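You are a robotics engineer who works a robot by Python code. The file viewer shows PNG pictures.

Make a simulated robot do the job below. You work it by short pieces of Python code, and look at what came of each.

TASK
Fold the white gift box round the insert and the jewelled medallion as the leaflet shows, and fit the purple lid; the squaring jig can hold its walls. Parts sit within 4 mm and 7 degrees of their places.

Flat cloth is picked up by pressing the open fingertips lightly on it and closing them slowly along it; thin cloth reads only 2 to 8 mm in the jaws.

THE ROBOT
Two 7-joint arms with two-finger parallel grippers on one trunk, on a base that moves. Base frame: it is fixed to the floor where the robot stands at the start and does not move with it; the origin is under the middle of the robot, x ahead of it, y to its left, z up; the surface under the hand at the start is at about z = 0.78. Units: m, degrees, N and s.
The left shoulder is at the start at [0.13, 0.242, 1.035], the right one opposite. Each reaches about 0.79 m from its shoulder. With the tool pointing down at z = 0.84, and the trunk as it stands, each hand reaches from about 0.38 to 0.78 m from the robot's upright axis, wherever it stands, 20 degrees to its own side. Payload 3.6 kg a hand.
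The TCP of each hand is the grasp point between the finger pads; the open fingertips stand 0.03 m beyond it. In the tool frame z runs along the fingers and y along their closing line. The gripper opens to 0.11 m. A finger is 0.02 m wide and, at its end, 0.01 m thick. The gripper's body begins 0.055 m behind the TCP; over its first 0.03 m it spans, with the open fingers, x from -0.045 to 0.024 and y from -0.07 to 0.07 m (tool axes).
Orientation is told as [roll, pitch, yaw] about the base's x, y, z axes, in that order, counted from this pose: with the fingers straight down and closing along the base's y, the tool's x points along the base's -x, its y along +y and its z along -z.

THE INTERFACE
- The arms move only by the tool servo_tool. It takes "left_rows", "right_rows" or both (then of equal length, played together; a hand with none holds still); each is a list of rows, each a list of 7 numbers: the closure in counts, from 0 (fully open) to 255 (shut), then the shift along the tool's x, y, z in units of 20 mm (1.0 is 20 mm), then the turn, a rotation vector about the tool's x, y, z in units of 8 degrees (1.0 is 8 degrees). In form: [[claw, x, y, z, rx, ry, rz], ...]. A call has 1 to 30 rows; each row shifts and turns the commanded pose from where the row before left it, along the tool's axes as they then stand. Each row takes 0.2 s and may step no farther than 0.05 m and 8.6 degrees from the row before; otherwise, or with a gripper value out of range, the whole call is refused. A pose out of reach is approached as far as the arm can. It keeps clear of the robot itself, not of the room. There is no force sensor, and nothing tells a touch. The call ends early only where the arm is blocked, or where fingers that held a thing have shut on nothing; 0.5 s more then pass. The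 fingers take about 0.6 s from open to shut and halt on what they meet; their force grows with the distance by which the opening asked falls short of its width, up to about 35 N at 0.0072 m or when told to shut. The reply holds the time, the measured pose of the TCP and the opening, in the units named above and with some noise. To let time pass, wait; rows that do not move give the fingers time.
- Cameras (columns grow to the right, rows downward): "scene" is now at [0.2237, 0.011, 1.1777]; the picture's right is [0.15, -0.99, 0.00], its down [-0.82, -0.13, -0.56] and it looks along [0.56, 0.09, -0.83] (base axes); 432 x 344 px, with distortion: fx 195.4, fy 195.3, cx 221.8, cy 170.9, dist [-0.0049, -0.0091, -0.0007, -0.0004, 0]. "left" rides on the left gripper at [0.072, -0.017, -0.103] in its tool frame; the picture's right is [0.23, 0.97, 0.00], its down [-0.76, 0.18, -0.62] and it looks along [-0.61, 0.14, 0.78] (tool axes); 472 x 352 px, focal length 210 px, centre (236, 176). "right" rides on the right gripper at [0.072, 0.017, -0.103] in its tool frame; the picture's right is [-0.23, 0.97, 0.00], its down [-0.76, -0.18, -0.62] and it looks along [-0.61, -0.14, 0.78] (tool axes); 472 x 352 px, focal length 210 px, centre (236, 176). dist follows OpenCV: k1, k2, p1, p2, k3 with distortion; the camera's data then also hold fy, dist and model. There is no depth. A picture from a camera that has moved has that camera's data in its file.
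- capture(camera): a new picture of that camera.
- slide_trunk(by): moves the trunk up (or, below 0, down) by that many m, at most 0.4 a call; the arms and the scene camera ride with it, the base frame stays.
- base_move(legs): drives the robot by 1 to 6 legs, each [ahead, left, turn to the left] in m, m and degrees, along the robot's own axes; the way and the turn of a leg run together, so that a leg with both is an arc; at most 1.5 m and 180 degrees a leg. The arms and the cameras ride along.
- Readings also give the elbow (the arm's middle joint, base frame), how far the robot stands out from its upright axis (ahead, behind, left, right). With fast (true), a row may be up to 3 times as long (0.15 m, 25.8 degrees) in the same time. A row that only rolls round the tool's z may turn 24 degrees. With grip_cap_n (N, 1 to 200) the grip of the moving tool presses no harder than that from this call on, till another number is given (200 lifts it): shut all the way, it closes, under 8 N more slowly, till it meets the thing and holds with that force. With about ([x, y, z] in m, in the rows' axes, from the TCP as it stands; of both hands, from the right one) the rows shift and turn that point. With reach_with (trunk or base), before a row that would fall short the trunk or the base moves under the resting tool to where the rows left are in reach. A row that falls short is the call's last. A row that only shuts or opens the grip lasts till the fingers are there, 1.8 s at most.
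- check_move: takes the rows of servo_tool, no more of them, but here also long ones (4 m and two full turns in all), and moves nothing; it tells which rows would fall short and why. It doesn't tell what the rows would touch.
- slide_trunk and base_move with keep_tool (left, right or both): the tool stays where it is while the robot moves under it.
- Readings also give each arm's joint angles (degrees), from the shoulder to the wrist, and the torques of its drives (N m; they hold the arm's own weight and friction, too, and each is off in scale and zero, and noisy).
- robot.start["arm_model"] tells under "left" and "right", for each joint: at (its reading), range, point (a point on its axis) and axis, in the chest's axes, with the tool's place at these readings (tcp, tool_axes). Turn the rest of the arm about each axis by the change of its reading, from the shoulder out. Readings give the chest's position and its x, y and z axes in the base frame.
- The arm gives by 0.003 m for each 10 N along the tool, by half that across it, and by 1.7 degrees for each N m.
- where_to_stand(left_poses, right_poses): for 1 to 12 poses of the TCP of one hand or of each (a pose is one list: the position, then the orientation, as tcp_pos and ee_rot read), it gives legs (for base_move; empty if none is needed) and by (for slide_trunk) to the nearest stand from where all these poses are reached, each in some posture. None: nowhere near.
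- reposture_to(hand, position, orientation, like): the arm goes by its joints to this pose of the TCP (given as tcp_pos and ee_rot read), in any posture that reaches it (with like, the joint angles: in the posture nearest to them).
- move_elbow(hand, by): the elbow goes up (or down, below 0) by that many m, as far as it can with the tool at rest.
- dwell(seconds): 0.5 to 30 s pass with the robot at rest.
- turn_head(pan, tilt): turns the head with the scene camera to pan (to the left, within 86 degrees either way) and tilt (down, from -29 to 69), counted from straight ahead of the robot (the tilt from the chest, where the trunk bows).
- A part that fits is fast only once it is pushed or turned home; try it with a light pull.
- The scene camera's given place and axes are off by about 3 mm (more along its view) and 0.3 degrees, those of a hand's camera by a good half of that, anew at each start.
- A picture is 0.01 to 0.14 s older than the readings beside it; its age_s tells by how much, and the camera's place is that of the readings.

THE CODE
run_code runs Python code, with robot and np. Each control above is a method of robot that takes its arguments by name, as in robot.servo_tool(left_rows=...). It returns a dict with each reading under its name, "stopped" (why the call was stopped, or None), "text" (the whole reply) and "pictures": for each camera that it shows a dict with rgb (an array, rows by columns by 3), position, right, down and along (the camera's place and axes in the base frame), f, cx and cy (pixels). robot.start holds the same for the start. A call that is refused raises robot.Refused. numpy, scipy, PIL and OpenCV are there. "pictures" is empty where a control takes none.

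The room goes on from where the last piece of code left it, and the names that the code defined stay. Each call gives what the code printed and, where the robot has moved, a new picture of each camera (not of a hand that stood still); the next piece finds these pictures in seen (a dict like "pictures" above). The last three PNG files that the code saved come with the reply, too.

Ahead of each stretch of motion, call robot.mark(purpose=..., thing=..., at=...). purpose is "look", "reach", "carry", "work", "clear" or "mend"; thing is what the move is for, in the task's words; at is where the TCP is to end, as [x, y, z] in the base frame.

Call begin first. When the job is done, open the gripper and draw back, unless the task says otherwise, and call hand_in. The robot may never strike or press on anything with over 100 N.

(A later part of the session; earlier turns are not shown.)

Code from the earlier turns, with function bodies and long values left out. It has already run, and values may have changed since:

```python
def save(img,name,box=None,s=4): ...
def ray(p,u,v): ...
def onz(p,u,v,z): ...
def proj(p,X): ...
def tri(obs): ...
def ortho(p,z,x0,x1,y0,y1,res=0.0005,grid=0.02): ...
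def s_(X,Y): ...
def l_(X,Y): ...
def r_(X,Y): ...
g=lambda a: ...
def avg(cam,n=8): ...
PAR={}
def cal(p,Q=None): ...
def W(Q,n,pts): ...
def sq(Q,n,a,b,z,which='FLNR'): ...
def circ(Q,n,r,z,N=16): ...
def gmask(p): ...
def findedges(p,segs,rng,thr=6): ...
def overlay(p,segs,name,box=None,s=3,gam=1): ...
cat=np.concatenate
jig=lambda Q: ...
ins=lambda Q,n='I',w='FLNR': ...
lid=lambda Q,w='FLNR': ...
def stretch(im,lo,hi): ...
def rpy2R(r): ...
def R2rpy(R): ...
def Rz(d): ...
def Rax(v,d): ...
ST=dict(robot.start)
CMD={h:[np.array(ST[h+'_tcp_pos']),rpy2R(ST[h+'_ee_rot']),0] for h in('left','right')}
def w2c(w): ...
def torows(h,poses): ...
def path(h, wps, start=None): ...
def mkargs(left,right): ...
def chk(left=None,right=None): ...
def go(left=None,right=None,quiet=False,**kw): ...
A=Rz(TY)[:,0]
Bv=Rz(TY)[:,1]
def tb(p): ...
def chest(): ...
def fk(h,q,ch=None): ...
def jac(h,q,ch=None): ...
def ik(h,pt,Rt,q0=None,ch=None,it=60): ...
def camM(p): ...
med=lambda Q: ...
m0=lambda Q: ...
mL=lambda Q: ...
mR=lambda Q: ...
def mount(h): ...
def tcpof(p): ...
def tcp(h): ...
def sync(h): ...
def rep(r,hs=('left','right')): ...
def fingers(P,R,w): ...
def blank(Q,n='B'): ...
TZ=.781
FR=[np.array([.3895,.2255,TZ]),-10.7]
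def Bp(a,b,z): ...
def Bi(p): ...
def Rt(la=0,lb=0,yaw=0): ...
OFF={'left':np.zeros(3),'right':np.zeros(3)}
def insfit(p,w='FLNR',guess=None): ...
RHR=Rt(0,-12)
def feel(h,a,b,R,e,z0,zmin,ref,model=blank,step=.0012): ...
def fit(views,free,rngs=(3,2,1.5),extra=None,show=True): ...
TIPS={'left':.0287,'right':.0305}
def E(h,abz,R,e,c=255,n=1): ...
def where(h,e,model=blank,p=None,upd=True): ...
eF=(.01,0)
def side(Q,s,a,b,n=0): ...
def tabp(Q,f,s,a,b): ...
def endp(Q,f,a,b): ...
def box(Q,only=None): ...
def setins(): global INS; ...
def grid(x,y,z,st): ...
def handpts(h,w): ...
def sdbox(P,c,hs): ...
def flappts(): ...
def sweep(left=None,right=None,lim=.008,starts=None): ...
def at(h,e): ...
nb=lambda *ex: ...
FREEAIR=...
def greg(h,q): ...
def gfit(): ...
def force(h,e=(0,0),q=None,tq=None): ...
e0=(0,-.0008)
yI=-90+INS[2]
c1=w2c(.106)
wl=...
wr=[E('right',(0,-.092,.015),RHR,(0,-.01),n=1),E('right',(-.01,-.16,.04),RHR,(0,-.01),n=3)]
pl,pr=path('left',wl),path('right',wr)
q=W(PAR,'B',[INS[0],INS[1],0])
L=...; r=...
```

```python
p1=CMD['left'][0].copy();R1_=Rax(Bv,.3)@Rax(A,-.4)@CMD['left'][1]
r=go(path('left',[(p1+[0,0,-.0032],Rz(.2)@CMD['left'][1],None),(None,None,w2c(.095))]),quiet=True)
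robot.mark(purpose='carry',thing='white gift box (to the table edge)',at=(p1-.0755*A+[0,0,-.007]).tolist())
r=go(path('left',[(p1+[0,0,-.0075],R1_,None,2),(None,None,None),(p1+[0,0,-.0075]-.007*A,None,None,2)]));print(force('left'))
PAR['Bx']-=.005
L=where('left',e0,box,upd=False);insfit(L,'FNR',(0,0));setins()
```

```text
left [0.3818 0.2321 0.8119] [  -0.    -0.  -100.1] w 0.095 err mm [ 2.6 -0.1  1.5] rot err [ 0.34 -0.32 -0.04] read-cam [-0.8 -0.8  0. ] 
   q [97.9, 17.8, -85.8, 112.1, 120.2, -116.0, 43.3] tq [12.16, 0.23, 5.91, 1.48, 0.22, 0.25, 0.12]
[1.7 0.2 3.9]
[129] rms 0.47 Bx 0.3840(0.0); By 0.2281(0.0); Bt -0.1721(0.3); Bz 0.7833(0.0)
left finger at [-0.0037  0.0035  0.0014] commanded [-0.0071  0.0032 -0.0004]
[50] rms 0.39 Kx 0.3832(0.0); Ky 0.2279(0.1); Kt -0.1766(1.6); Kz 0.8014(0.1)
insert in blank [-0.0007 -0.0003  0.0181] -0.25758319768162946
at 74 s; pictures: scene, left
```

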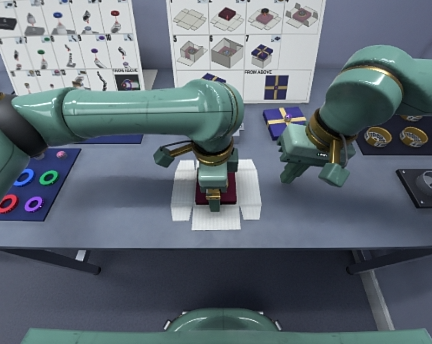

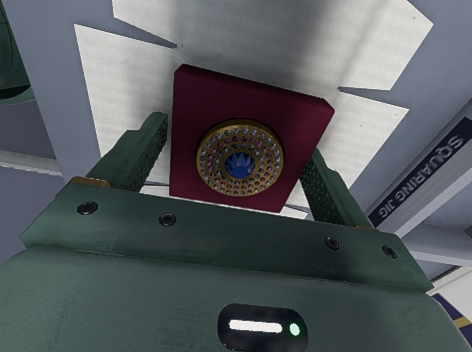

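```python
def setFR(p=None,model=box):
    p=p or avg('scene',4);PAR['Bz']=.7826;fit([(p,model)],['Bx','By','Bt'],(5,3,1.5));FR[0]=np.array([PAR['Bx'],PAR['By'],TZ]);FR[1]=np.degrees(PAR['Bt']);return p
setFR();L=where('left',e0,box);OFF['left'][2]+=.001;OFF['left'][0]+=.001
R=where('right',eF,box)
RP=Rt(-4)
wl=[E('left',(-.002,.0035,.008),Rt(0,0,-90),e0,None,1),E('left',(-.002,.01,.04),Rt(0,0,-90),e0,None,1),E('left',(.015,.16,.05),Rt(-10,0,-90),e0,0,4)]
wr=[E('right',(.104,-.07,.035),Rt(-4,-5),eF,n=5),E('right',(.104,0,.015),RP,eF,n=3),E('right',(.104,0,.004),RP,eF,n=1)]
pl,pr=path('left',wl),path('right',wr)
sweep(pl,pr);chk(pl,pr);print(Bi([PAR['Jx'],PAR['Jy'],TZ]),FR)
```

```text
[88] rms 0.46 Bx 0.3857(0.1); By 0.2276(0.1); Bt -0.1736(2.0)
[129] rms 0.47 Bx 0.3840(0.0); By 0.2281(0.0); Bt -0.1721(0.3); Bz 0.7833(0.0)
left finger at [-0.0037  0.0035  0.0014] commanded [-0.0028  0.004  -0.0004]
[89] rms 0.46 Bx 0.3863(0.3); By 0.2285(0.1); Bt -0.1702(1.5); Bz 0.7821(0.4)
right finger at [-0.0185 -0.1482  0.0426] commanded [-0.0177 -0.1493  0.0421]
row 1 {'l-insert': -3.0}
row 2 {'l-insert': -1.0}
swept 9
every row is in reach
[0.1988 0.0035 0.    ] [array([0.3857, 0.2276, 0.781 ]), np.float64(-9.948406781690165)]
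at 74 s; pictures: scene
```

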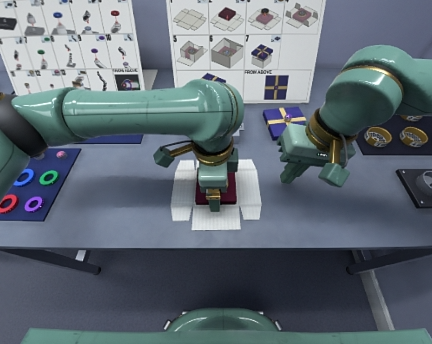

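```python
wl[0]=E('left',(-.001,.0035,.006),Rt(0,0,-90),e0,w2c(.104),1);wl[1]=E('left',(0,.01,.042),Rt(0,0,-90),e0,None,2)
pl=path('left',wl)
robot.mark(purpose='reach',thing='white gift box (far edge)',at=wr[-1][0].tolist())
r=go(pl,pr,grip_cap_n=200);print(force('right'))
FREEAIR['right'].append((r['right_joint angles'],r['right_joint torques']));FREEAIR['left'].append((r['left_joint angles'],r['left_joint torques']));gfit()
R=where('right',eF,box)
r=go(right=path('right',[E('right',(.103,-.001,-.0008),RP,eF,n=2)]));print(force('right',eF))
R=where('right',eF,box,upd=False)
overlay(R,box(PAR),'a.png',(100,20,380,200),4,.7)
```

```text
left [0.4227 0.3845 0.8596] [  10.1    0.5 -100.2] w 0.1098 err mm [ 2.2  1.  -0. ] rot err [ 0.45 -0.15 -0.24] read-cam [ 0.2 -1.3  0.3] 
   q [100.1, 48.3, -78.6, 132.1, 120.3, -119.5, 33.4] tq [12.41, 0.5, 6.46, -0.41, -0.26, -0.2, 0.14]
right [0.4965 0.2111 0.8157] [  0.   -3.9 -10.1] w 0.0 err mm [ 1.   0.9 -0.7] rot err [ 0.02  0.11 -0.18] read-cam [ 1.4 -1.5 -0.5] 
   q [116.0, 4.7, -106.7, 81.1, -109.3, 88.7, -132.0] tq [21.8, 0.34, 5.59, -1.77, -0.15, -0.07, -0.02]
[-0.4  0.1  0.6]
left [2.1508 1.4177 0.7048] 0.9677595565668701
right [2.7319 0.9829 1.3688] 0.8818694765802806
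[143] rms 0.43 Bx 0.3850(0.0); By 0.2309(0.0); Bt -0.1687(0.5); Bz 0.7828(0.1)
right finger at [ 0.1053 -0.0007  0.0033] commanded [ 0.104 -0.     0.004]
right [0.4928 0.2105 0.8134] [  0.1  -4.  -10.2] w 0.0 err mm [-0.4  0.2  1.1] rot err [ 0.08  0.   -0.23] read-cam [ 2.  -1.1 -2.1] 
   q [115.8, 5.2, -106.9, 82.3, -109.8, 88.2, -131.0] tq [20.91, 0.18, 5.59, -2.12, -0.12, -0.04, -0.01]
[-0.2  0.2  0.9]
[145] rms 0.39 Bx 0.3842(0.0); By 0.2314(0.0); Bt -0.1700(0.5); Bz 0.7837(0.1)
right finger at [ 0.1027 -0.0021  0.0001] commanded [ 0.103  -0.001  -0.0008]
at 77 s; pictures: scene, right, left, a.png
```

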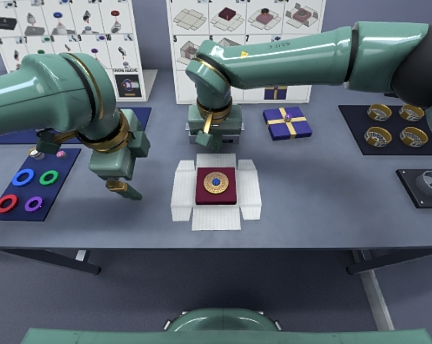

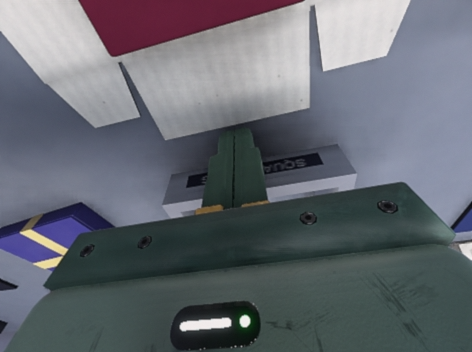

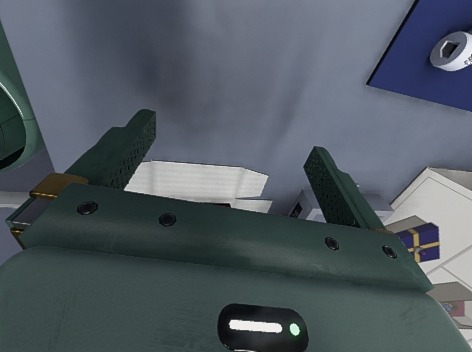

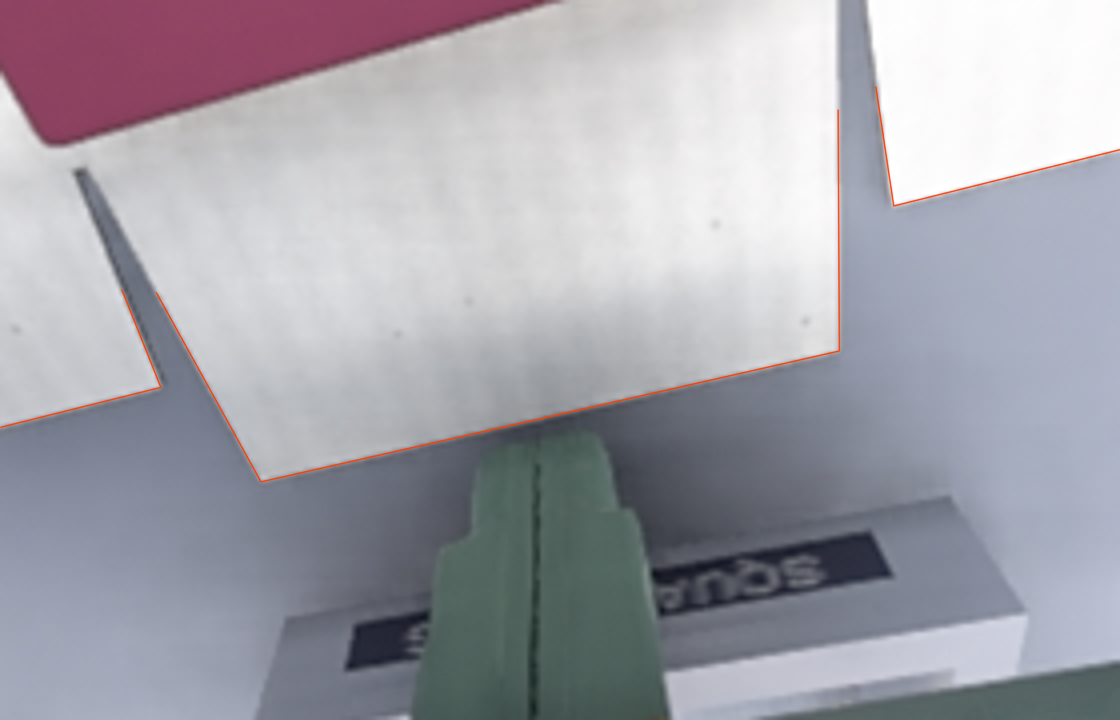

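```python
robot.mark(purpose='carry',thing='white gift box (to the table edge)',at=E('right',(.021,0,0),RP,eF)[0].tolist())
RP=Rt(-4,0,-.7)
r=go(right=path('right',[E('right',(.102,-.0005,-.002),RP,eF,n=1),E('right',(.080,-.0002,-.002),RP,eF,n=3)]));print(force('right',eF))
PAR['Bx']-=.018*A[0];PAR['By']-=.018*A[1]
R=where('right',eF,box,upd=False)
overlay(R,box(PAR),'a.png',(100,20,380,200),4,.7)
```

```text
right [0.4707 0.213  0.8113] [  0.1  -4.2 -10.7] w 0.0 err mm [ 0.1 -1.9  0.1] rot err [ 0.06 -0.18 -0.09] read-cam [ 0.1 -0.1 -1.4] 
   q [116.3, 6.6, -106.7, 88.5, -111.1, 87.9, -125.3] tq [18.81, -0.39, 5.42, -1.58, 0.46, 0.15, -0.07]
[ 2.1 -0.3  2.4]
[139] rms 0.39 Bx 0.3660(0.0); By 0.2340(0.0); Bt -0.1673(0.5); Bz 0.7826(0.0)
right finger at [ 0.099 -0.003 -0.001] commanded [ 0.08   -0.0002 -0.002 ]
at 79 s; pictures: scene, right, a.png
```

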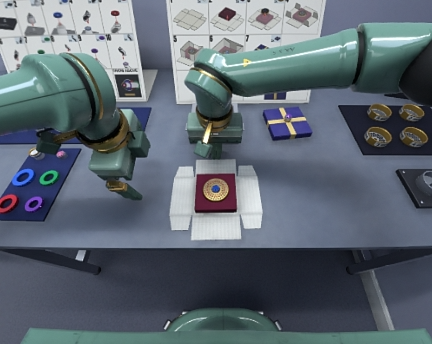

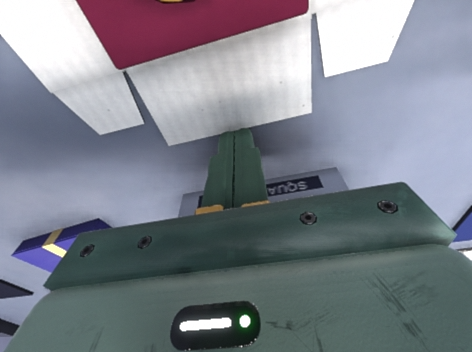

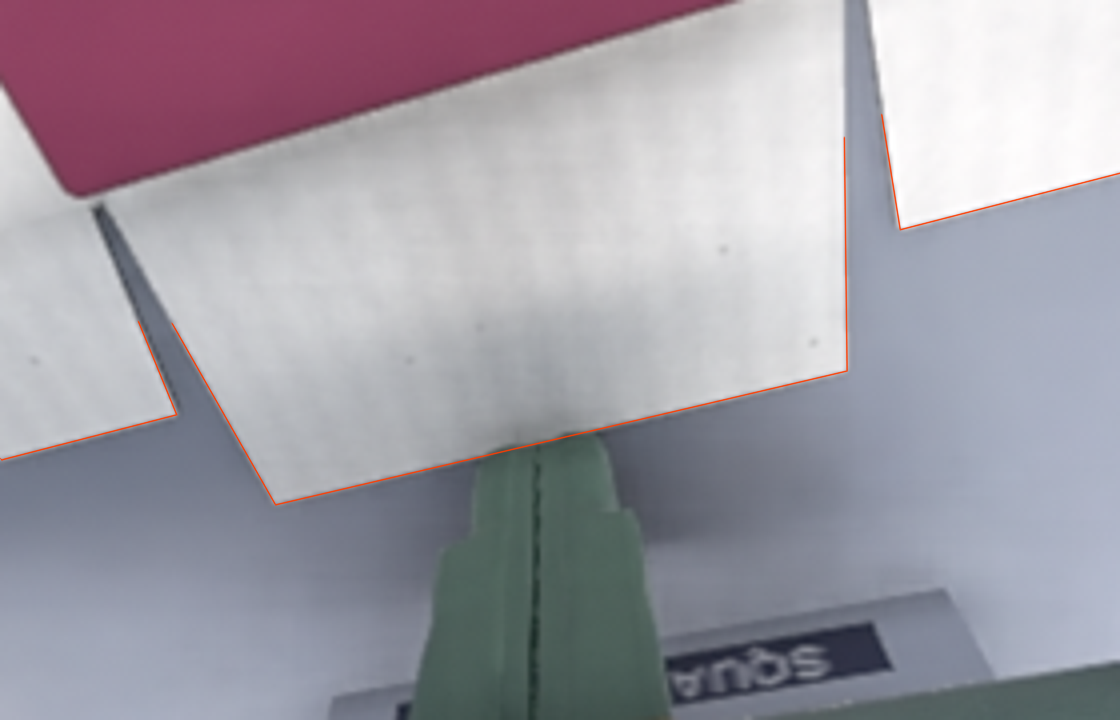

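```python
r=go(right=path('right',[E('right',(.027,.0005,-.0018),RP,eF,n=6),E('right',(.022,.0005,-.0018),RP,eF,n=1),E('right',(.026,.0005,.002),RP,eF,n=1),E('right',(.032,-.03,.04),Rt(0,-12),eF,n=3)]))
TIPS['right']=.0295
robot.mark(purpose='reach',thing='white gift box (near left tab)',at=Bp(-.11,.073,.03).tolist())
r=robot.base_move(legs=[[-.12,0,0]]);ST.update(r);print(r['robot x, y, heading'],r['stopped'])
sync('left');sync('right')
q=Bp(-.077,0,0);PAR.update(Bx=q[0],By=q[1])
S=setFR();insfit(S,'FLR',(0,0));print([Bi(onz(cal(S),u,v,TZ)) for u,v in((120,191),(320,191))])
overlay(S,cat([box(PAR),ins(PAR,'K'),jig(PAR)]),'a.png',(120,70,320,230),6,.7)
```

```text
right [0.4183 0.1857 0.851 ] [ 12.2  -0.1 -10.1] w 0.0 err mm [-1.  -1.8 -0.9] rot err [ 0.22 -0.11 -0.16] read-cam [ 1.9 -0.4 -1.8] 
   q [116.1, 23.2, -99.3, 107.3, -106.8, 82.8, -121.9] tq [18.73, -0.01, 6.24, -1.65, 0.09, -0.02, -0.05]
[-0.1745, 0.3167, -10.7] None
[81] rms 0.48 Bx 0.3098(0.2); By 0.2446(0.1); Bt -0.1685(2.2)
[34] rms 0.28 Kx 0.3186(1.0); Ky 0.2427(0.3); Kt -0.1710(8.4); Kz 0.7971(1.5)
insert in blank [ 0.0091 -0.0004  0.0145] -0.14256056824378757
[array([-0.0463,  0.2187,  0.    ]), array([-0.0559, -0.239 ,  0.    ])]
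at 83 s; pictures: scene, right, left, a.png
```

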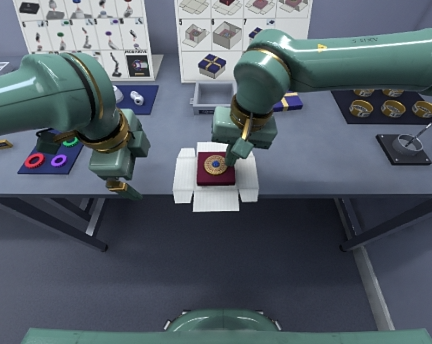

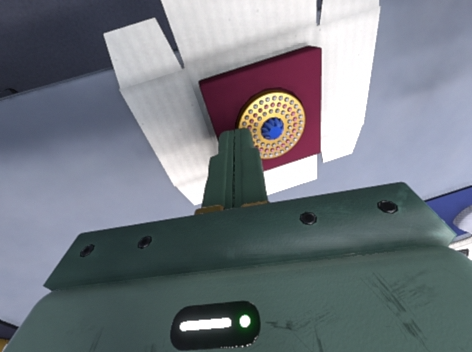

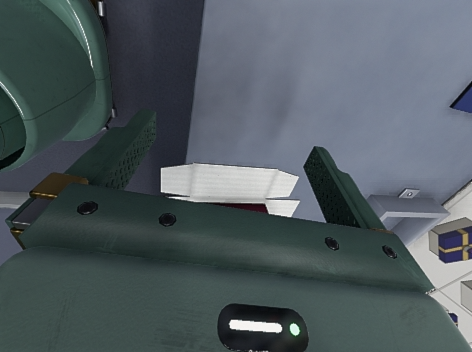

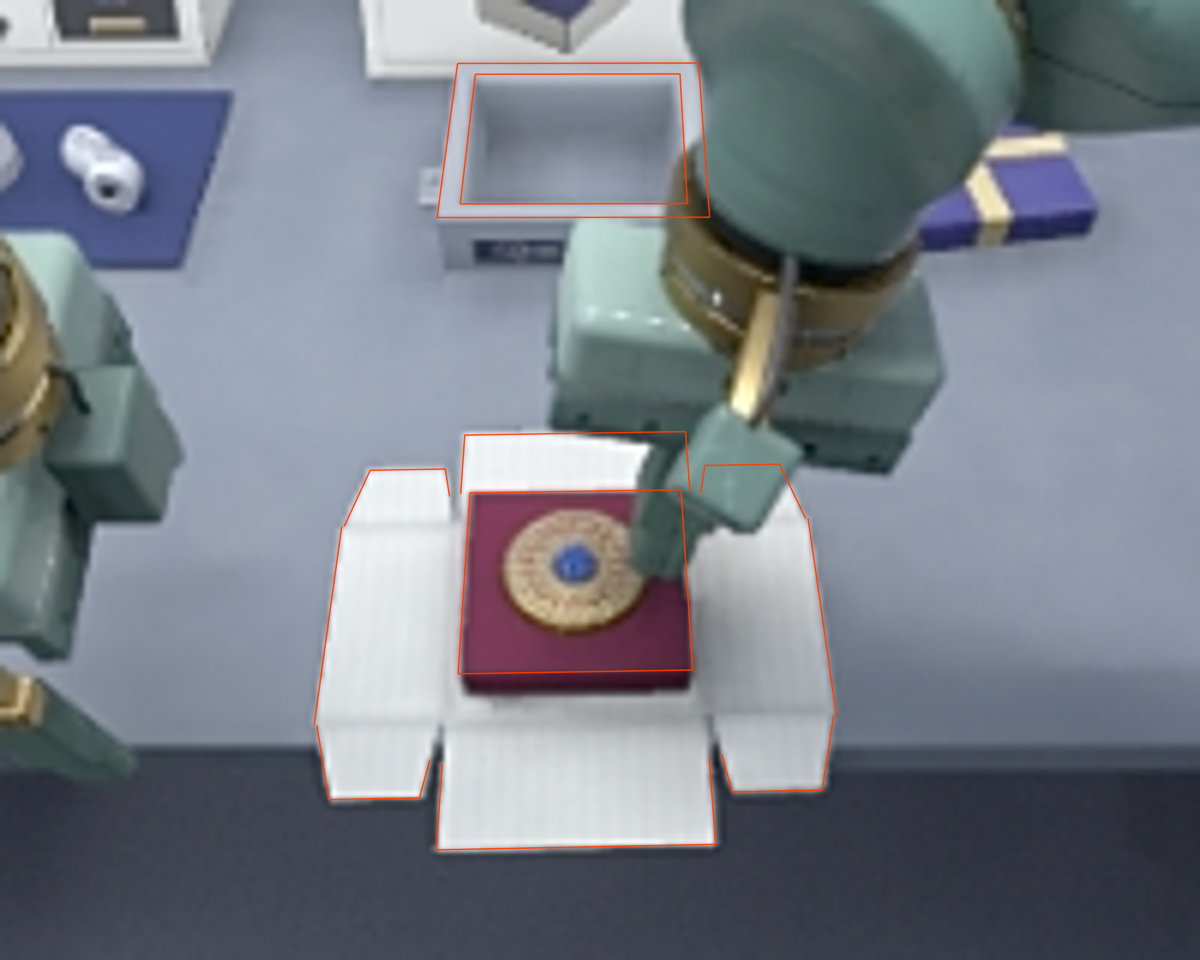

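```python
eH=(0,-.007)
R=where('right',eH,box);insfit(R,'FL',(0.004,0));setins()
fit([(R,box)],['Bx','By','Bt','Bz','wNt','NRt'],(3,1.5))
overlay(R,cat([box(PAR),ins(PAR,'K')]),'a.png',(60,0,420,220),4,.7)
print([Rz(np.degrees(PAR['Bt'])).T@(onz(cal(R),u,v,PAR['Bz']-.0015)-[PAR['Bx'],PAR['By'],0]) for u,v in((3,98),(110,69))])
L=where('left',e0,box)
print([Rz(np.degrees(PAR['Bt'])).T@(onz(cal(L),u,v,PAR['Bz']-.0015)-[PAR['Bx'],PAR['By'],0]) for u,v in((204.5,2),(186.5,160))])
overlay(L,cat([box(PAR),ins(PAR,'K')]),'b.png',(100,0,380,220),4,.7)
```

```text
[145] rms 0.48 Bx 0.3085(0.1); By 0.2462(0.0); Bt -0.1681(0.6); Bz 0.7843(0.1)
right finger at [ 0.001  -0.039   0.0385] commanded [ 0.0015 -0.0402  0.0393]
[65] rms 0.51 Kx 0.3153(0.1); Ky 0.2449(0.1); Kt -0.1647(2.1); Kz 0.8019(0.2)
insert in blank [ 0.007  -0.0001  0.0176] 0.19554504016400387
[145] rms 0.44 Bx 0.3086(0.1); By 0.2462(0.0); Bt -0.1692(0.8); Bz 0.7842(0.1); wNt 0.1216(72.0); NRt 0.0432(17.2)
[array([-0.0621, -0.1714,  0.7827]), array([-0.0598, -0.0984,  0.7827])]
[69] rms 0.42 Bx 0.3062(0.1); By 0.2474(0.2); Bt -0.1644(1.6); Bz 0.7832(0.2)
left finger at [-0.0236  0.1584  0.0505] commanded [-0.0248  0.1607  0.0509]
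[array([-0.0514,  0.2279,  0.7817]), array([-0.054 ,  0.1013,  0.7817])]
at 83 s; pictures: a.png, b.png
```

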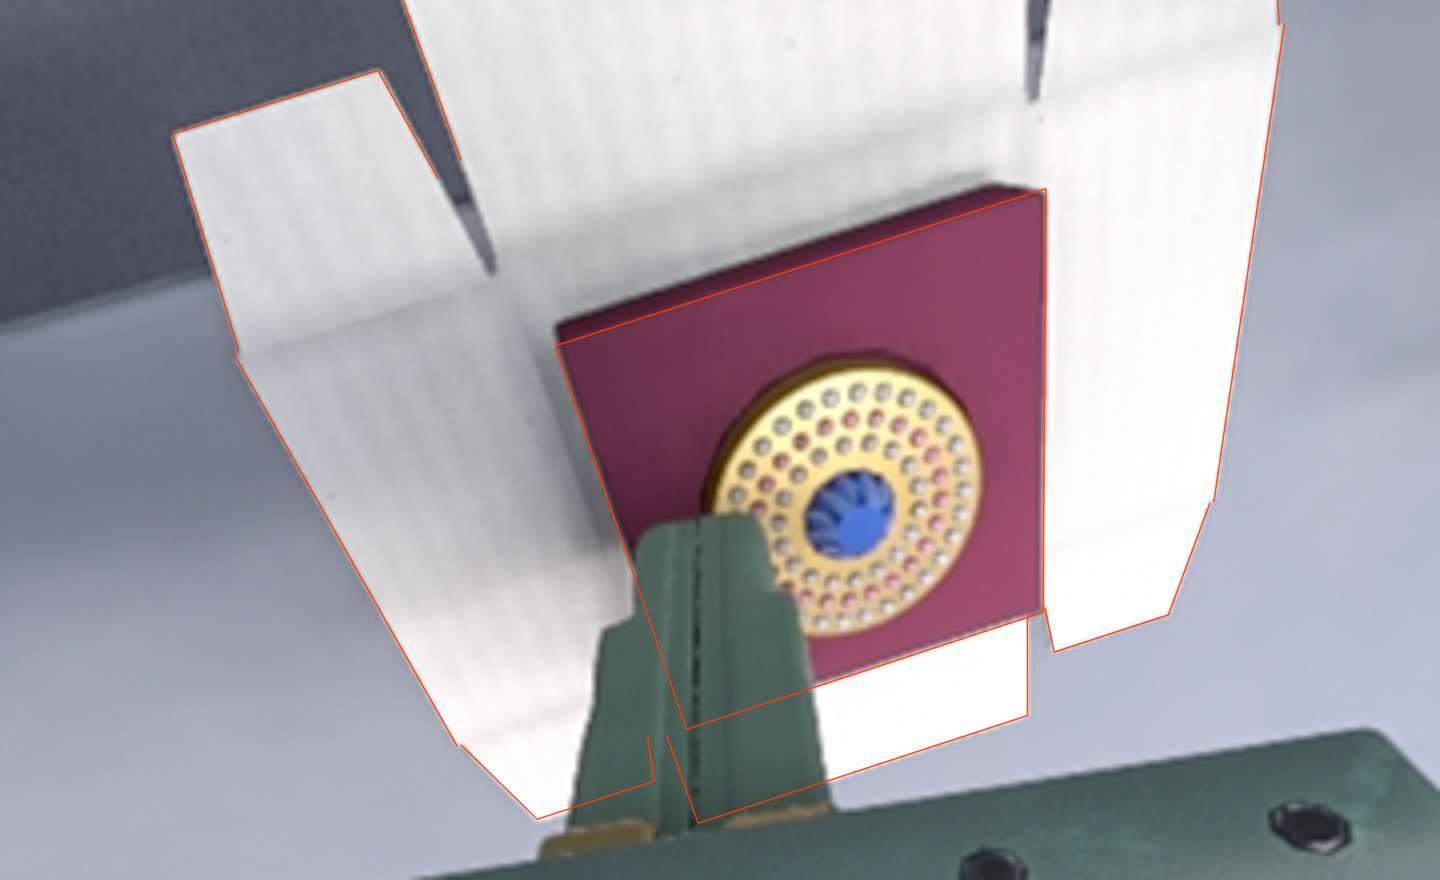

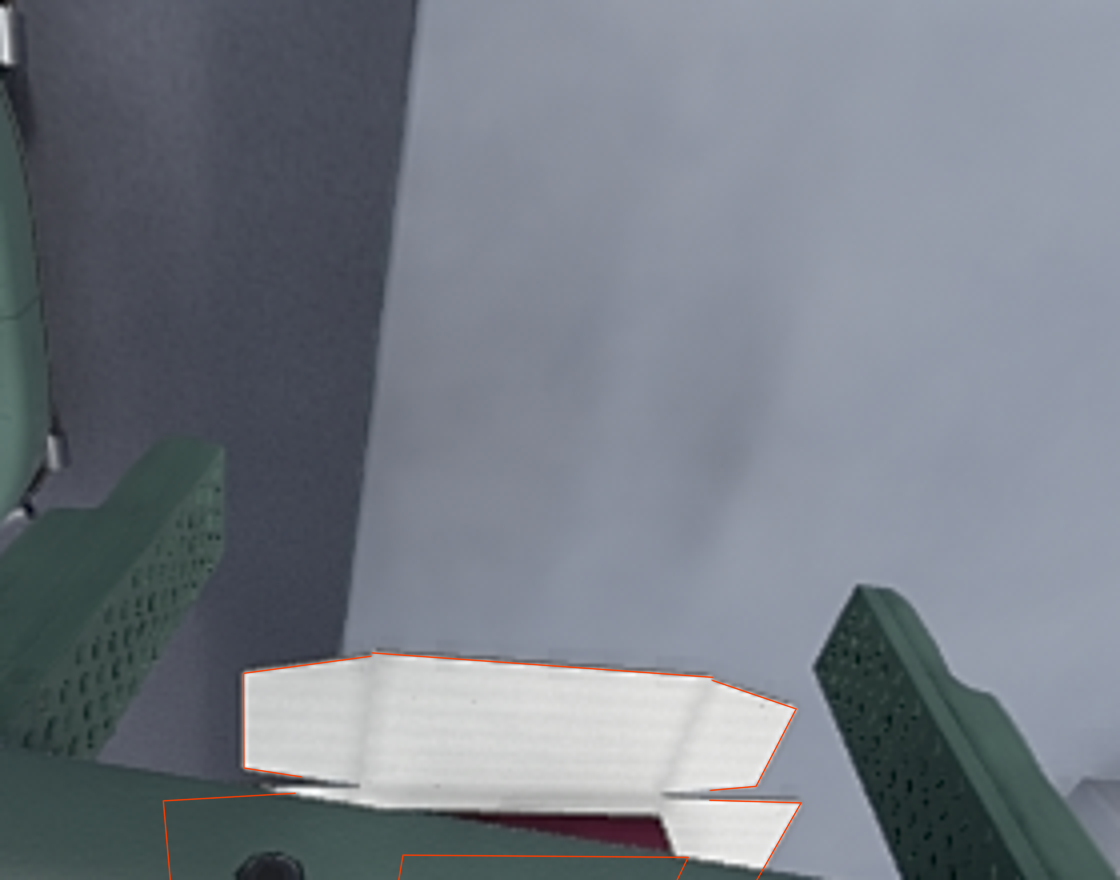

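```python
PAR.update(wNt=0,NRt=0,FLt=0)
RQ=Rt(0,-6,.2)
wr=[E('right',(.058,-.0015,.036),RQ,eF,n=3),E('right',(.056,-.0015,.008),RQ,eF,n=2)]
pr=path('right',wr);sweep(None,pr);chk(None,pr)
robot.mark(purpose='mend',thing='insert',at=E('right',(.044,0,.008),RQ,eF)[0].tolist())
r=go(right=pr)
R=where('right',eF,box)
r=go(right=path('right',[E('right',(.0445,-.0015,.007),RQ,eF,n=3)]))
R=where('right',eF,box,upd=False);insfit(R,'FLR',(0.001,0));setins()
overlay(R,cat([box(PAR),ins(PAR,'K')]),'a.png',(60,0,420,220),3,.7)
```

```text
row 4 {'r-insert': 4.9}
row 5 {'r-insert': 2.9}
swept 5
every row is in reach
right [0.373  0.2316 0.8199] [ 6.2  0.1 -9.5] w 0.0 err mm [ 0.2  1.  -0.2] rot err [ 0.19  0.11 -0.02] read-cam [ 0.9  1.  -2.3] 
   q [114.3, 9.1, -103.9, 83.4, -105.0, 85.8, -134.2] tq [21.4, 0.52, 6.33, -1.4, -0.06, -0.08, -0.03]
[119] rms 0.4 Bx 0.3084(0.1); By 0.2470(0.0); Bt -0.1650(0.7); Bz 0.7842(0.1)
right finger at [ 0.0561 -0.0013  0.0079] commanded [ 0.056  -0.0015  0.008 ]
right [0.3633 0.2315 0.8192] [ 6.2 -0.2 -9.4] w 0.0 err mm [ 2.  -0.9 -0. ] rot err [ 0.2  -0.16  0.03] read-cam [ 1.2  1.  -1.2] 
   q [114.5, 10.2, -103.8, 86.7, -105.7, 85.3, -131.7] tq [21.17, 0.35, 6.02, -1.71, 0.19, 0.01, -0.07]
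[117] rms 0.39 Bx 0.3052(0.1); By 0.2468(0.0); Bt -0.1713(0.6); Bz 0.7838(0.1)
right finger at [ 0.0499 -0.002   0.0075] commanded [ 0.0445 -0.0015  0.007 ]
[25] rms 0.24 Kx 0.3061(9.9); Ky 0.2464(1.7); Kt -0.1708(2.5); Kz 0.8016(0.1)
insert in blank [ 0.001  -0.0002  0.0178] 0.027282046820967566
at 85 s; pictures: scene, right, a.png
```

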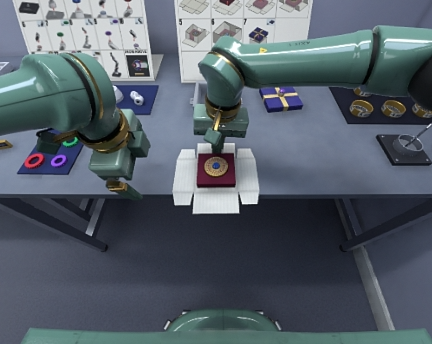

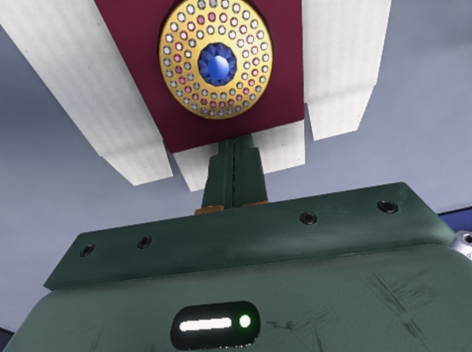

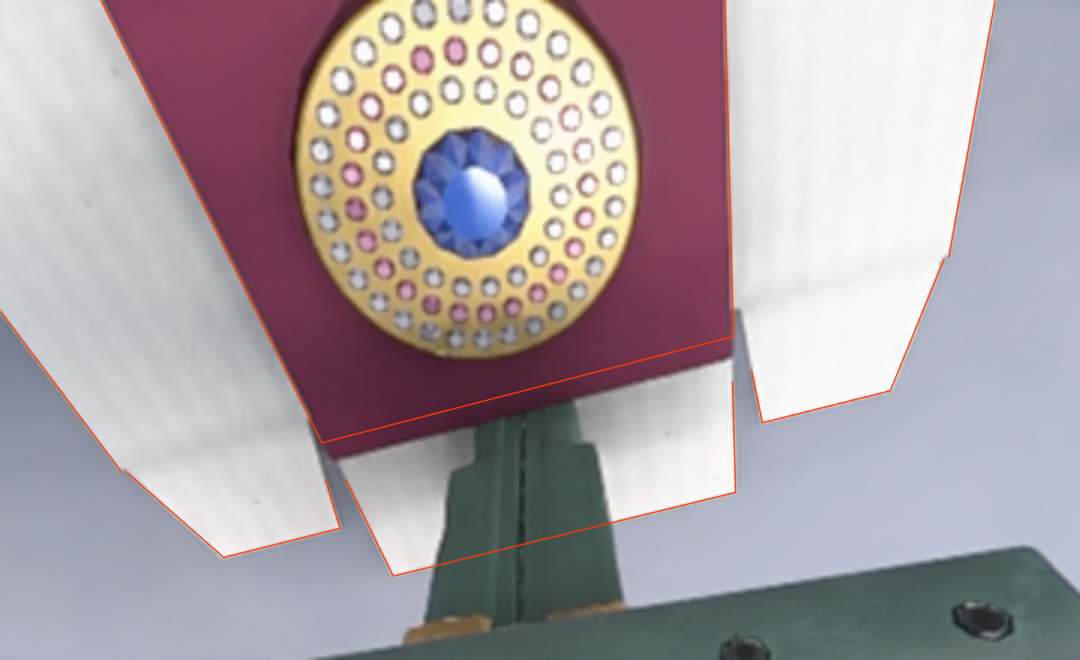

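```python
insfit(R,'FLR',(0.0055,0));setins()
S=setFR();R=where('right',eF,box);L=where('left',e0,box)
w=.07;cw=w2c(w);eFar=(0,w/2-.0008+.001);eNear=(0,-w/2-.0008)
wl=[E('left',(-.02,.10,.04),Rt(-12,0,-90),eFar,cw,2),E('left',(-.02,.074,.022),Rt(-12,0,-90),eFar,cw,2),E('left',(-.02,.074,-.001),Rt(-12,0,-90),eFar,cw,3)]
pl=path('left',wl);sweep(pl);chk(pl)
```

```text
[42] rms 0.23 Kx 0.3111(0.1); Ky 0.2455(0.0); Kt -0.1709(1.7); Kz 0.8016(0.1)
insert in blank [ 0.006  -0.0002  0.0178] 0.021657196420507414
[90] rms 0.49 Bx 0.3056(0.2); By 0.2449(0.1); Bt -0.1727(1.9)
[117] rms 0.38 Bx 0.3052(0.1); By 0.2468(0.0); Bt -0.1713(0.6); Bz 0.7838(0.1)
right finger at [ 0.0499 -0.002   0.0075] commanded [ 0.0487 -0.0009  0.007 ]
[69] rms 0.45 Bx 0.3030(0.1); By 0.2479(0.2); Bt -0.1726(1.6); Bz 0.7839(0.2)
left finger at [-0.0197  0.158   0.0494] commanded [-0.0202  0.1587  0.0505]
row 4 {'hands': -2.2}
row 5 {'hands': -1.9}
row 6 {'hands': -2.2}
row 7 {'hands': -2.1}
swept 7
every row is in reach
at 85 s; pictures: scene
```

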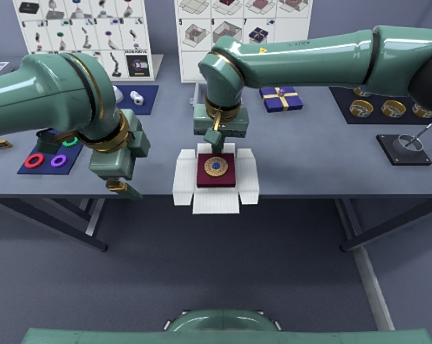

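```python
eP=(.008,eFar[1]);RPin=Rt(-12,11,-90)
wl=[E('left',(-.02,.11,.04),RPin,eP,cw,2),E('left',(-.02,.086,.022),RPin,eP,cw,2),E('left',(-.02,.086,-.0012),RPin,eP,cw,3)]
pl=path('left',wl);sweep(pl,lim=.012)
robot.mark(purpose='mend',thing='insert',at=wl[-1][0].tolist())
r=go(pl);F=force('left',eP);print(F)
L=where('left',eP,box,upd=False)
if F[2]>2.5:
    r=go(right=path('right',[E('right',(.0443,-.002,.0075),RQ,eF,n=2)]))
    R=where('right',eF,box,upd=False);insfit(R,'FLR',(0.001,0));setins()
overlay(R,cat([box(PAR),ins(PAR,'K')]),'a.png',(60,0,420,220),3,.7)
```

```text
swept 7
left [0.2569 0.3402 0.8048] [  12.6  -10.9 -102.5] w 0.0697 err mm [ 1.1 -0.9  1.5] rot err [-0.25 -0.29 -0.24] read-cam [ 1.1 -0.6 -0.6] 
   q [86.2, 41.1, -78.9, 137.6, 97.9, -108.1, 37.1] tq [9.95, 1.75, 5.13, 1.49, -0.11, 0.01, 0.12]
[ 0.4 -0.6  2. ]
[118] rms 0.51 Bx 0.3009(0.1); By 0.2470(0.1); Bt -0.1752(0.8); Bz 0.7838(0.1)
left finger at [-0.0188  0.0863  0.0011] commanded [-0.02    0.086  -0.0012]
at 87 s; pictures: scene, left, a.png
```

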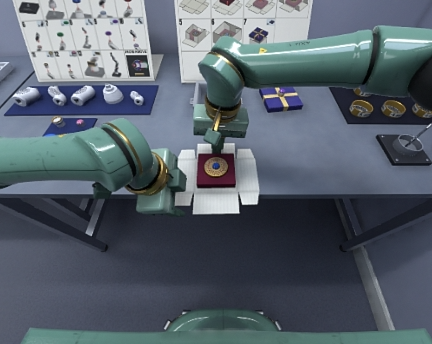

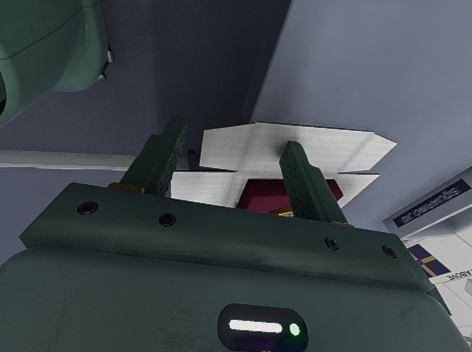

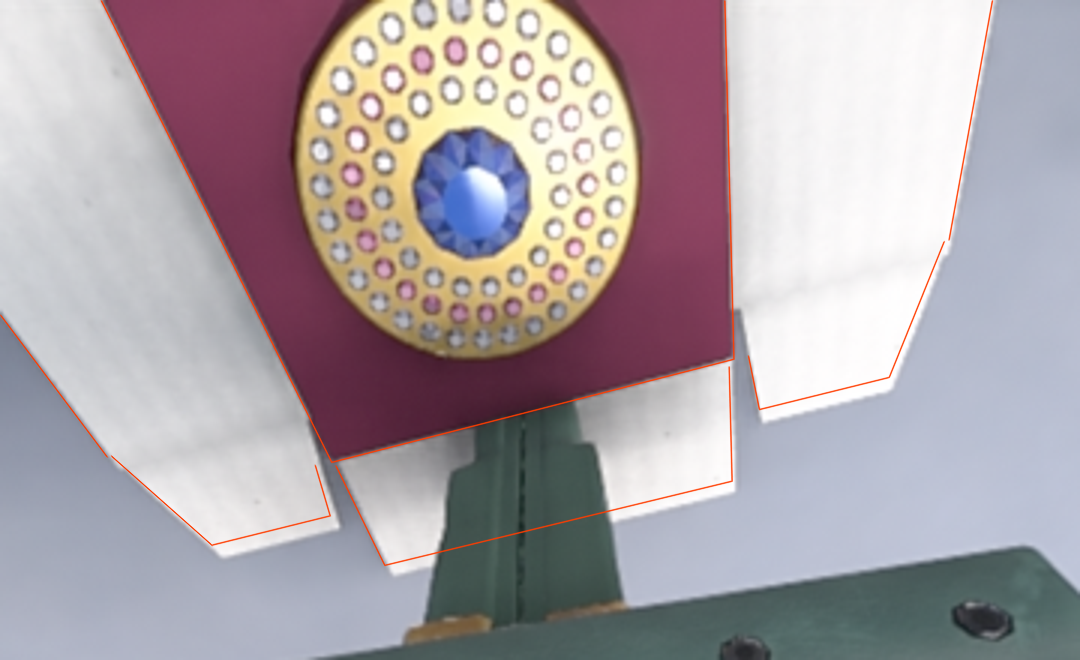

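```python
r=go(path('left',[E('left',(-.02,.086,-.0035),RPin,eP,cw,1)]),path('right',[(None,None,None),E('right',(.0443,-.002,.0075),RQ,eF,n=2)]));print(force('left',eP))
R=where('right',eF,box,upd=False);insfit(R,'FLR',(0.001,0));setins()
overlay(R,cat([box(PAR),ins(PAR,'K')]),'a.png',(60,0,420,220),3,.7)
```

```text
left [0.2586 0.3404 0.8024] [  13.2  -10.9 -102.5] w 0.07 err mm [ 2.9 -0.7  1.4] rot err [-0.35 -0.9  -0.12] read-cam [-1.  -0.6  1.6] 
   q [85.9, 41.2, -79.1, 138.0, 97.0, -108.2, 37.3] tq [8.53, 1.47, 3.52, 0.47, 0.23, 0.03, 0.12]
right [0.3561 0.232  0.8194] [ 6.1 -0.1 -9.4] w 0.0 err mm [ 0.3 -1.5  0.2] rot err [ 0.13 -0.13  0.02] read-cam [ 2.3 -0.1 -1.1] 
   q [114.5, 10.6, -103.8, 88.4, -106.1, 85.1, -130.3] tq [21.5, -0.15, 6.41, -1.17, 0.16, 0.04, -0.02]
[-0.8 -0.2  8. ]
[118] rms 0.44 Bx 0.3036(0.1); By 0.2471(0.0); Bt -0.1684(0.7); Bz 0.7847(0.1)
right finger at [ 0.0444 -0.003   0.0068] commanded [ 0.0443 -0.002   0.0075]
[41] rms 0.3 Kx 0.3037(0.1); Ky 0.2454(0.0); Kt -0.1438(1.8); Kz 0.8025(0.1)
insert in blank [ 0.0004 -0.0016  0.0178] 1.4093582336159407
at 88 s; pictures: scene, right, a.png
```

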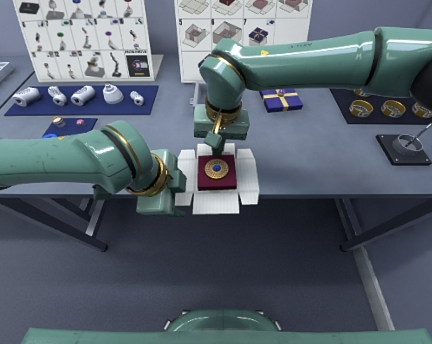

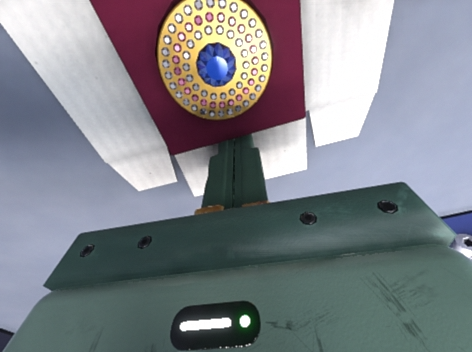

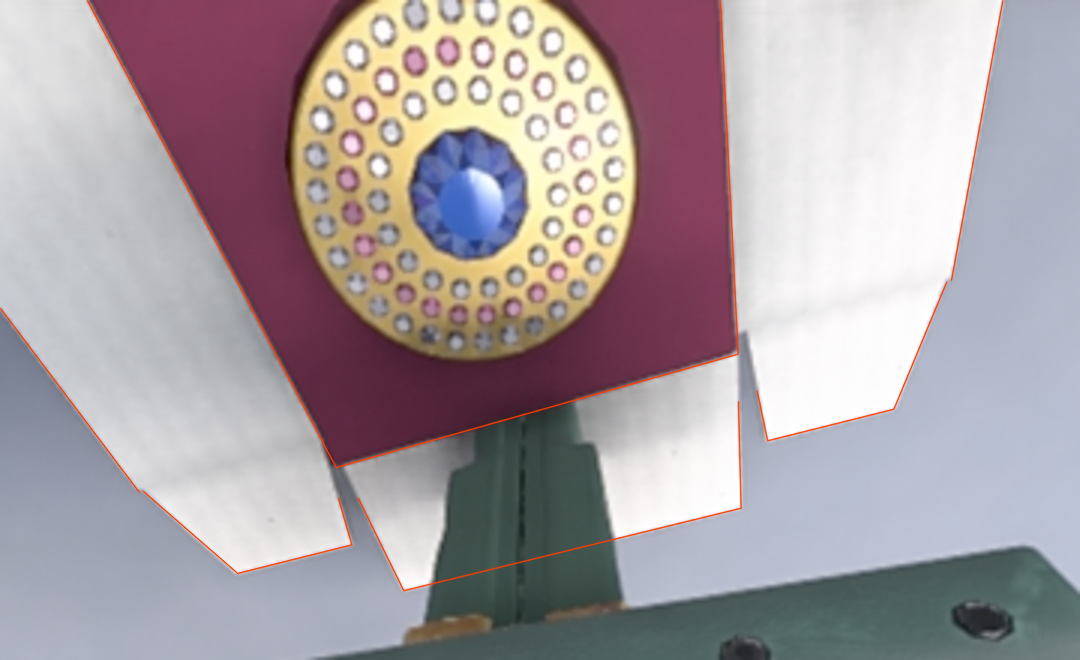

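```python
RHo=Rt(0,-18);eH=(0,-.007)
wr=[E('right',(.05,-.002,.012),RQ,eF,n=1),E('right',(.05,-.01,.042),Rt(0,-10),eF,n=1),E('right',(-.034,-.03,.04),RHo,eH,n=3),E('right',(-.034,-.029,.024),RHo,eH,n=2)]
def tabpose(h,s,th,lam,d=.009,f=-1,lb=0,b=.074,e=None,c=None,yaw=-90,n=1,rad=None):
    t=np.radians(th);l=np.radians(lam)
    if rad is None: u=.048+.031*np.cos(t)+.0013*np.sin(t)-d*np.sin(l);z=.0013+.031*np.sin(t)-.0013*np.cos(t)-d*np.cos(l)
    else: u=.048+rad*np.cos(t)+.0013*np.sin(t);z=.0013+rad*np.sin(t)-.0013*np.cos(t)
    return E(h,(f*u,s*b,z),Rt(f*lam,lb,yaw),e,c,n)
wl=[(None,None,None,4),E('left',(-.02,.085,.006),Rt(-15,6,-90),eP,cw,1),tabpose('left',1,-8,25,e=eNear,c=cw,lb=0,n=2)]
pl,pr=path('left',wl),path('right',wr);sweep(pl,pr,lim=.012);chk(pl,pr)
fold=[tabpose('left',1,th,lam,e=eNear,c=cw) for th,lam in((10,25),(28,22),(46,16),(64,9),(80,3))]+[tabpose('left',1,th,0,e=eNear,c=cw,rad=.023) for th in(98,115)]
sweep(path('left',wl+fold),pr,lim=.012)
```

```text
row 1 {'r-insert': -2.2}
row 2 {'r-insert': 2.0}
row 6 {'r-insert': 9.2}
row 7 {'r-insert': 3.9, 'hands': 7.1}
swept 7
every row is in reach
row 1 {'r-insert': -2.2}
row 2 {'r-insert': 2.0}
row 6 {'r-insert': 9.2}
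row 7 {'r-insert': 3.9, 'hands': 7.1}
row 8 {'r-insert': 3.9, 'hands': 6.9}
row 9 {'r-insert': 3.9, 'hands': 6.9}
row 10 {'r-insert': 3.9, 'hands': 6.9}
row 11 {'r-insert': 3.9, 'hands': 6.9}
row 12 {'r-insert': 3.9, 'hands': 7.0}
row 13 {'r-insert': 3.9, 'hands': 6.9}
row 14 {'r-insert': 3.9, 'hands': 7.0}
swept 14
at 88 s; pictures: scene
```

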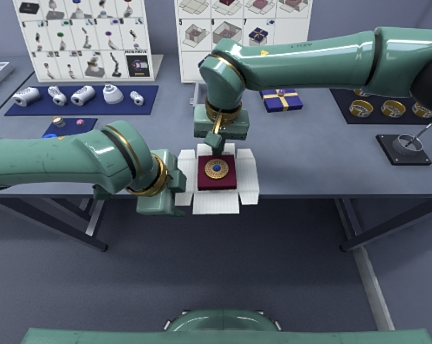

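```python
wl=[(None,None,None,4),E('left',(-.02,.085,.006),Rt(-15,7,-90),eP,cw,1),tabpose('left',1,-8,25,e=eNear,c=cw,lb=4,n=2)]
wl[-1]=(wl[-1][0]-.003*A,)+wl[-1][1:]
robot.mark(purpose='reach',thing='white gift box (near left tab)',at=wl[-1][0].tolist())
r=go(path('left',wl),pr)
R=where('right',eH,box);insfit(R,'FL',(0,-.0016));setins()
r=go(right=path('right',[E('right',(-.034,-.029,.0148),RHo,eH,n=2)]));print(force('right',eH))
R=where('right',eH,box,upd=False);insfit(R,'FL',(0,-.0016));setins();overlay(R,cat([box(PAR),ins(PAR,'K')]),'b.png',(112,0,472,220),3,.7)
L=where('left',eNear,box)
overlay(L,cat([box(PAR)]),'a.png',(100,60,340,230),5,.6)
```

```text
left [0.26   0.3328 0.8117] [  25.    -3.7 -101.5] w 0.0697 err mm [ 2.4 -0.3  0.3] rot err [-0.04  0.04  0.05] read-cam [-0.5 -0.8  0.2] 
   q [91.7, 33.7, -87.9, 141.1, 93.1, -122.5, 55.6] tq [10.67, 0.79, 6.03, 1.37, -0.48, -0.31, 0.08]
right [0.2647 0.2226 0.836 ] [17.9  0.2 -9.9] w 0.0 err mm [ 0.4  0.  -0.6] rot err [-0.06  0.22 -0.05] read-cam [ 0.6  0.4 -2.5] 
   q [112.1, 26.5, -98.5, 117.3, -110.8, 76.2, -111.9] tq [18.12, 0.05, 6.2, -0.89, 0.0, -0.17, -0.07]
[169] rms 0.42 Bx 0.3033(0.0); By 0.2475(0.0); Bt -0.1717(0.6); Bz 0.7844(0.1)
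right finger at [-0.0339 -0.0288  0.0228] commanded [-0.034 -0.029  0.024]
[53] rms 0.49 Kx 0.3044(0.1); Ky 0.2456(0.1); Kt -0.1443(2.5); Kz 0.8022(0.2)
insert in blank [ 0.0014 -0.0017  0.0178] 1.5649622234357479
right [0.2639 0.2219 0.8344] [ 18.1  -0.  -10. ] w 0.0 err mm [-0.2 -0.4  5.9] rot err [ 0.07 -0.04 -0.08] read-cam [ 1.2 -0.6 -1.1] 
   q [111.9, 26.6, -98.6, 117.1, -111.1, 75.8, -112.0] tq [10.46, -0.06, 0.43, -1.45, -0.57, 0.0, -0.06]
[-2.9 -2.7 21.3]
[172] rms 0.47 Bx 0.3024(0.0); By 0.2472(0.0); Bt -0.1714(0.5); Bz 0.7835(0.1)
right finger at [-0.0336 -0.029   0.0222] commanded [-0.034  -0.029   0.0148]
[53] rms 0.44 Kx 0.3035(0.1); Ky 0.2453(0.1); Kt -0.1442(2.4); Kz 0.8011(0.2)
insert in blank [ 0.0014 -0.0017  0.0176] 1.563581902477551
[94] rms 0.54 Bx 0.3010(0.1); By 0.2465(0.1); Bt -0.1712(0.9); Bz 0.7827(0.1)
left finger at [-0.0774  0.0749 -0.0107] commanded [-0.0777  0.074  -0.0125]
at 91 s; pictures: scene, right, left, b.png, a.png
```

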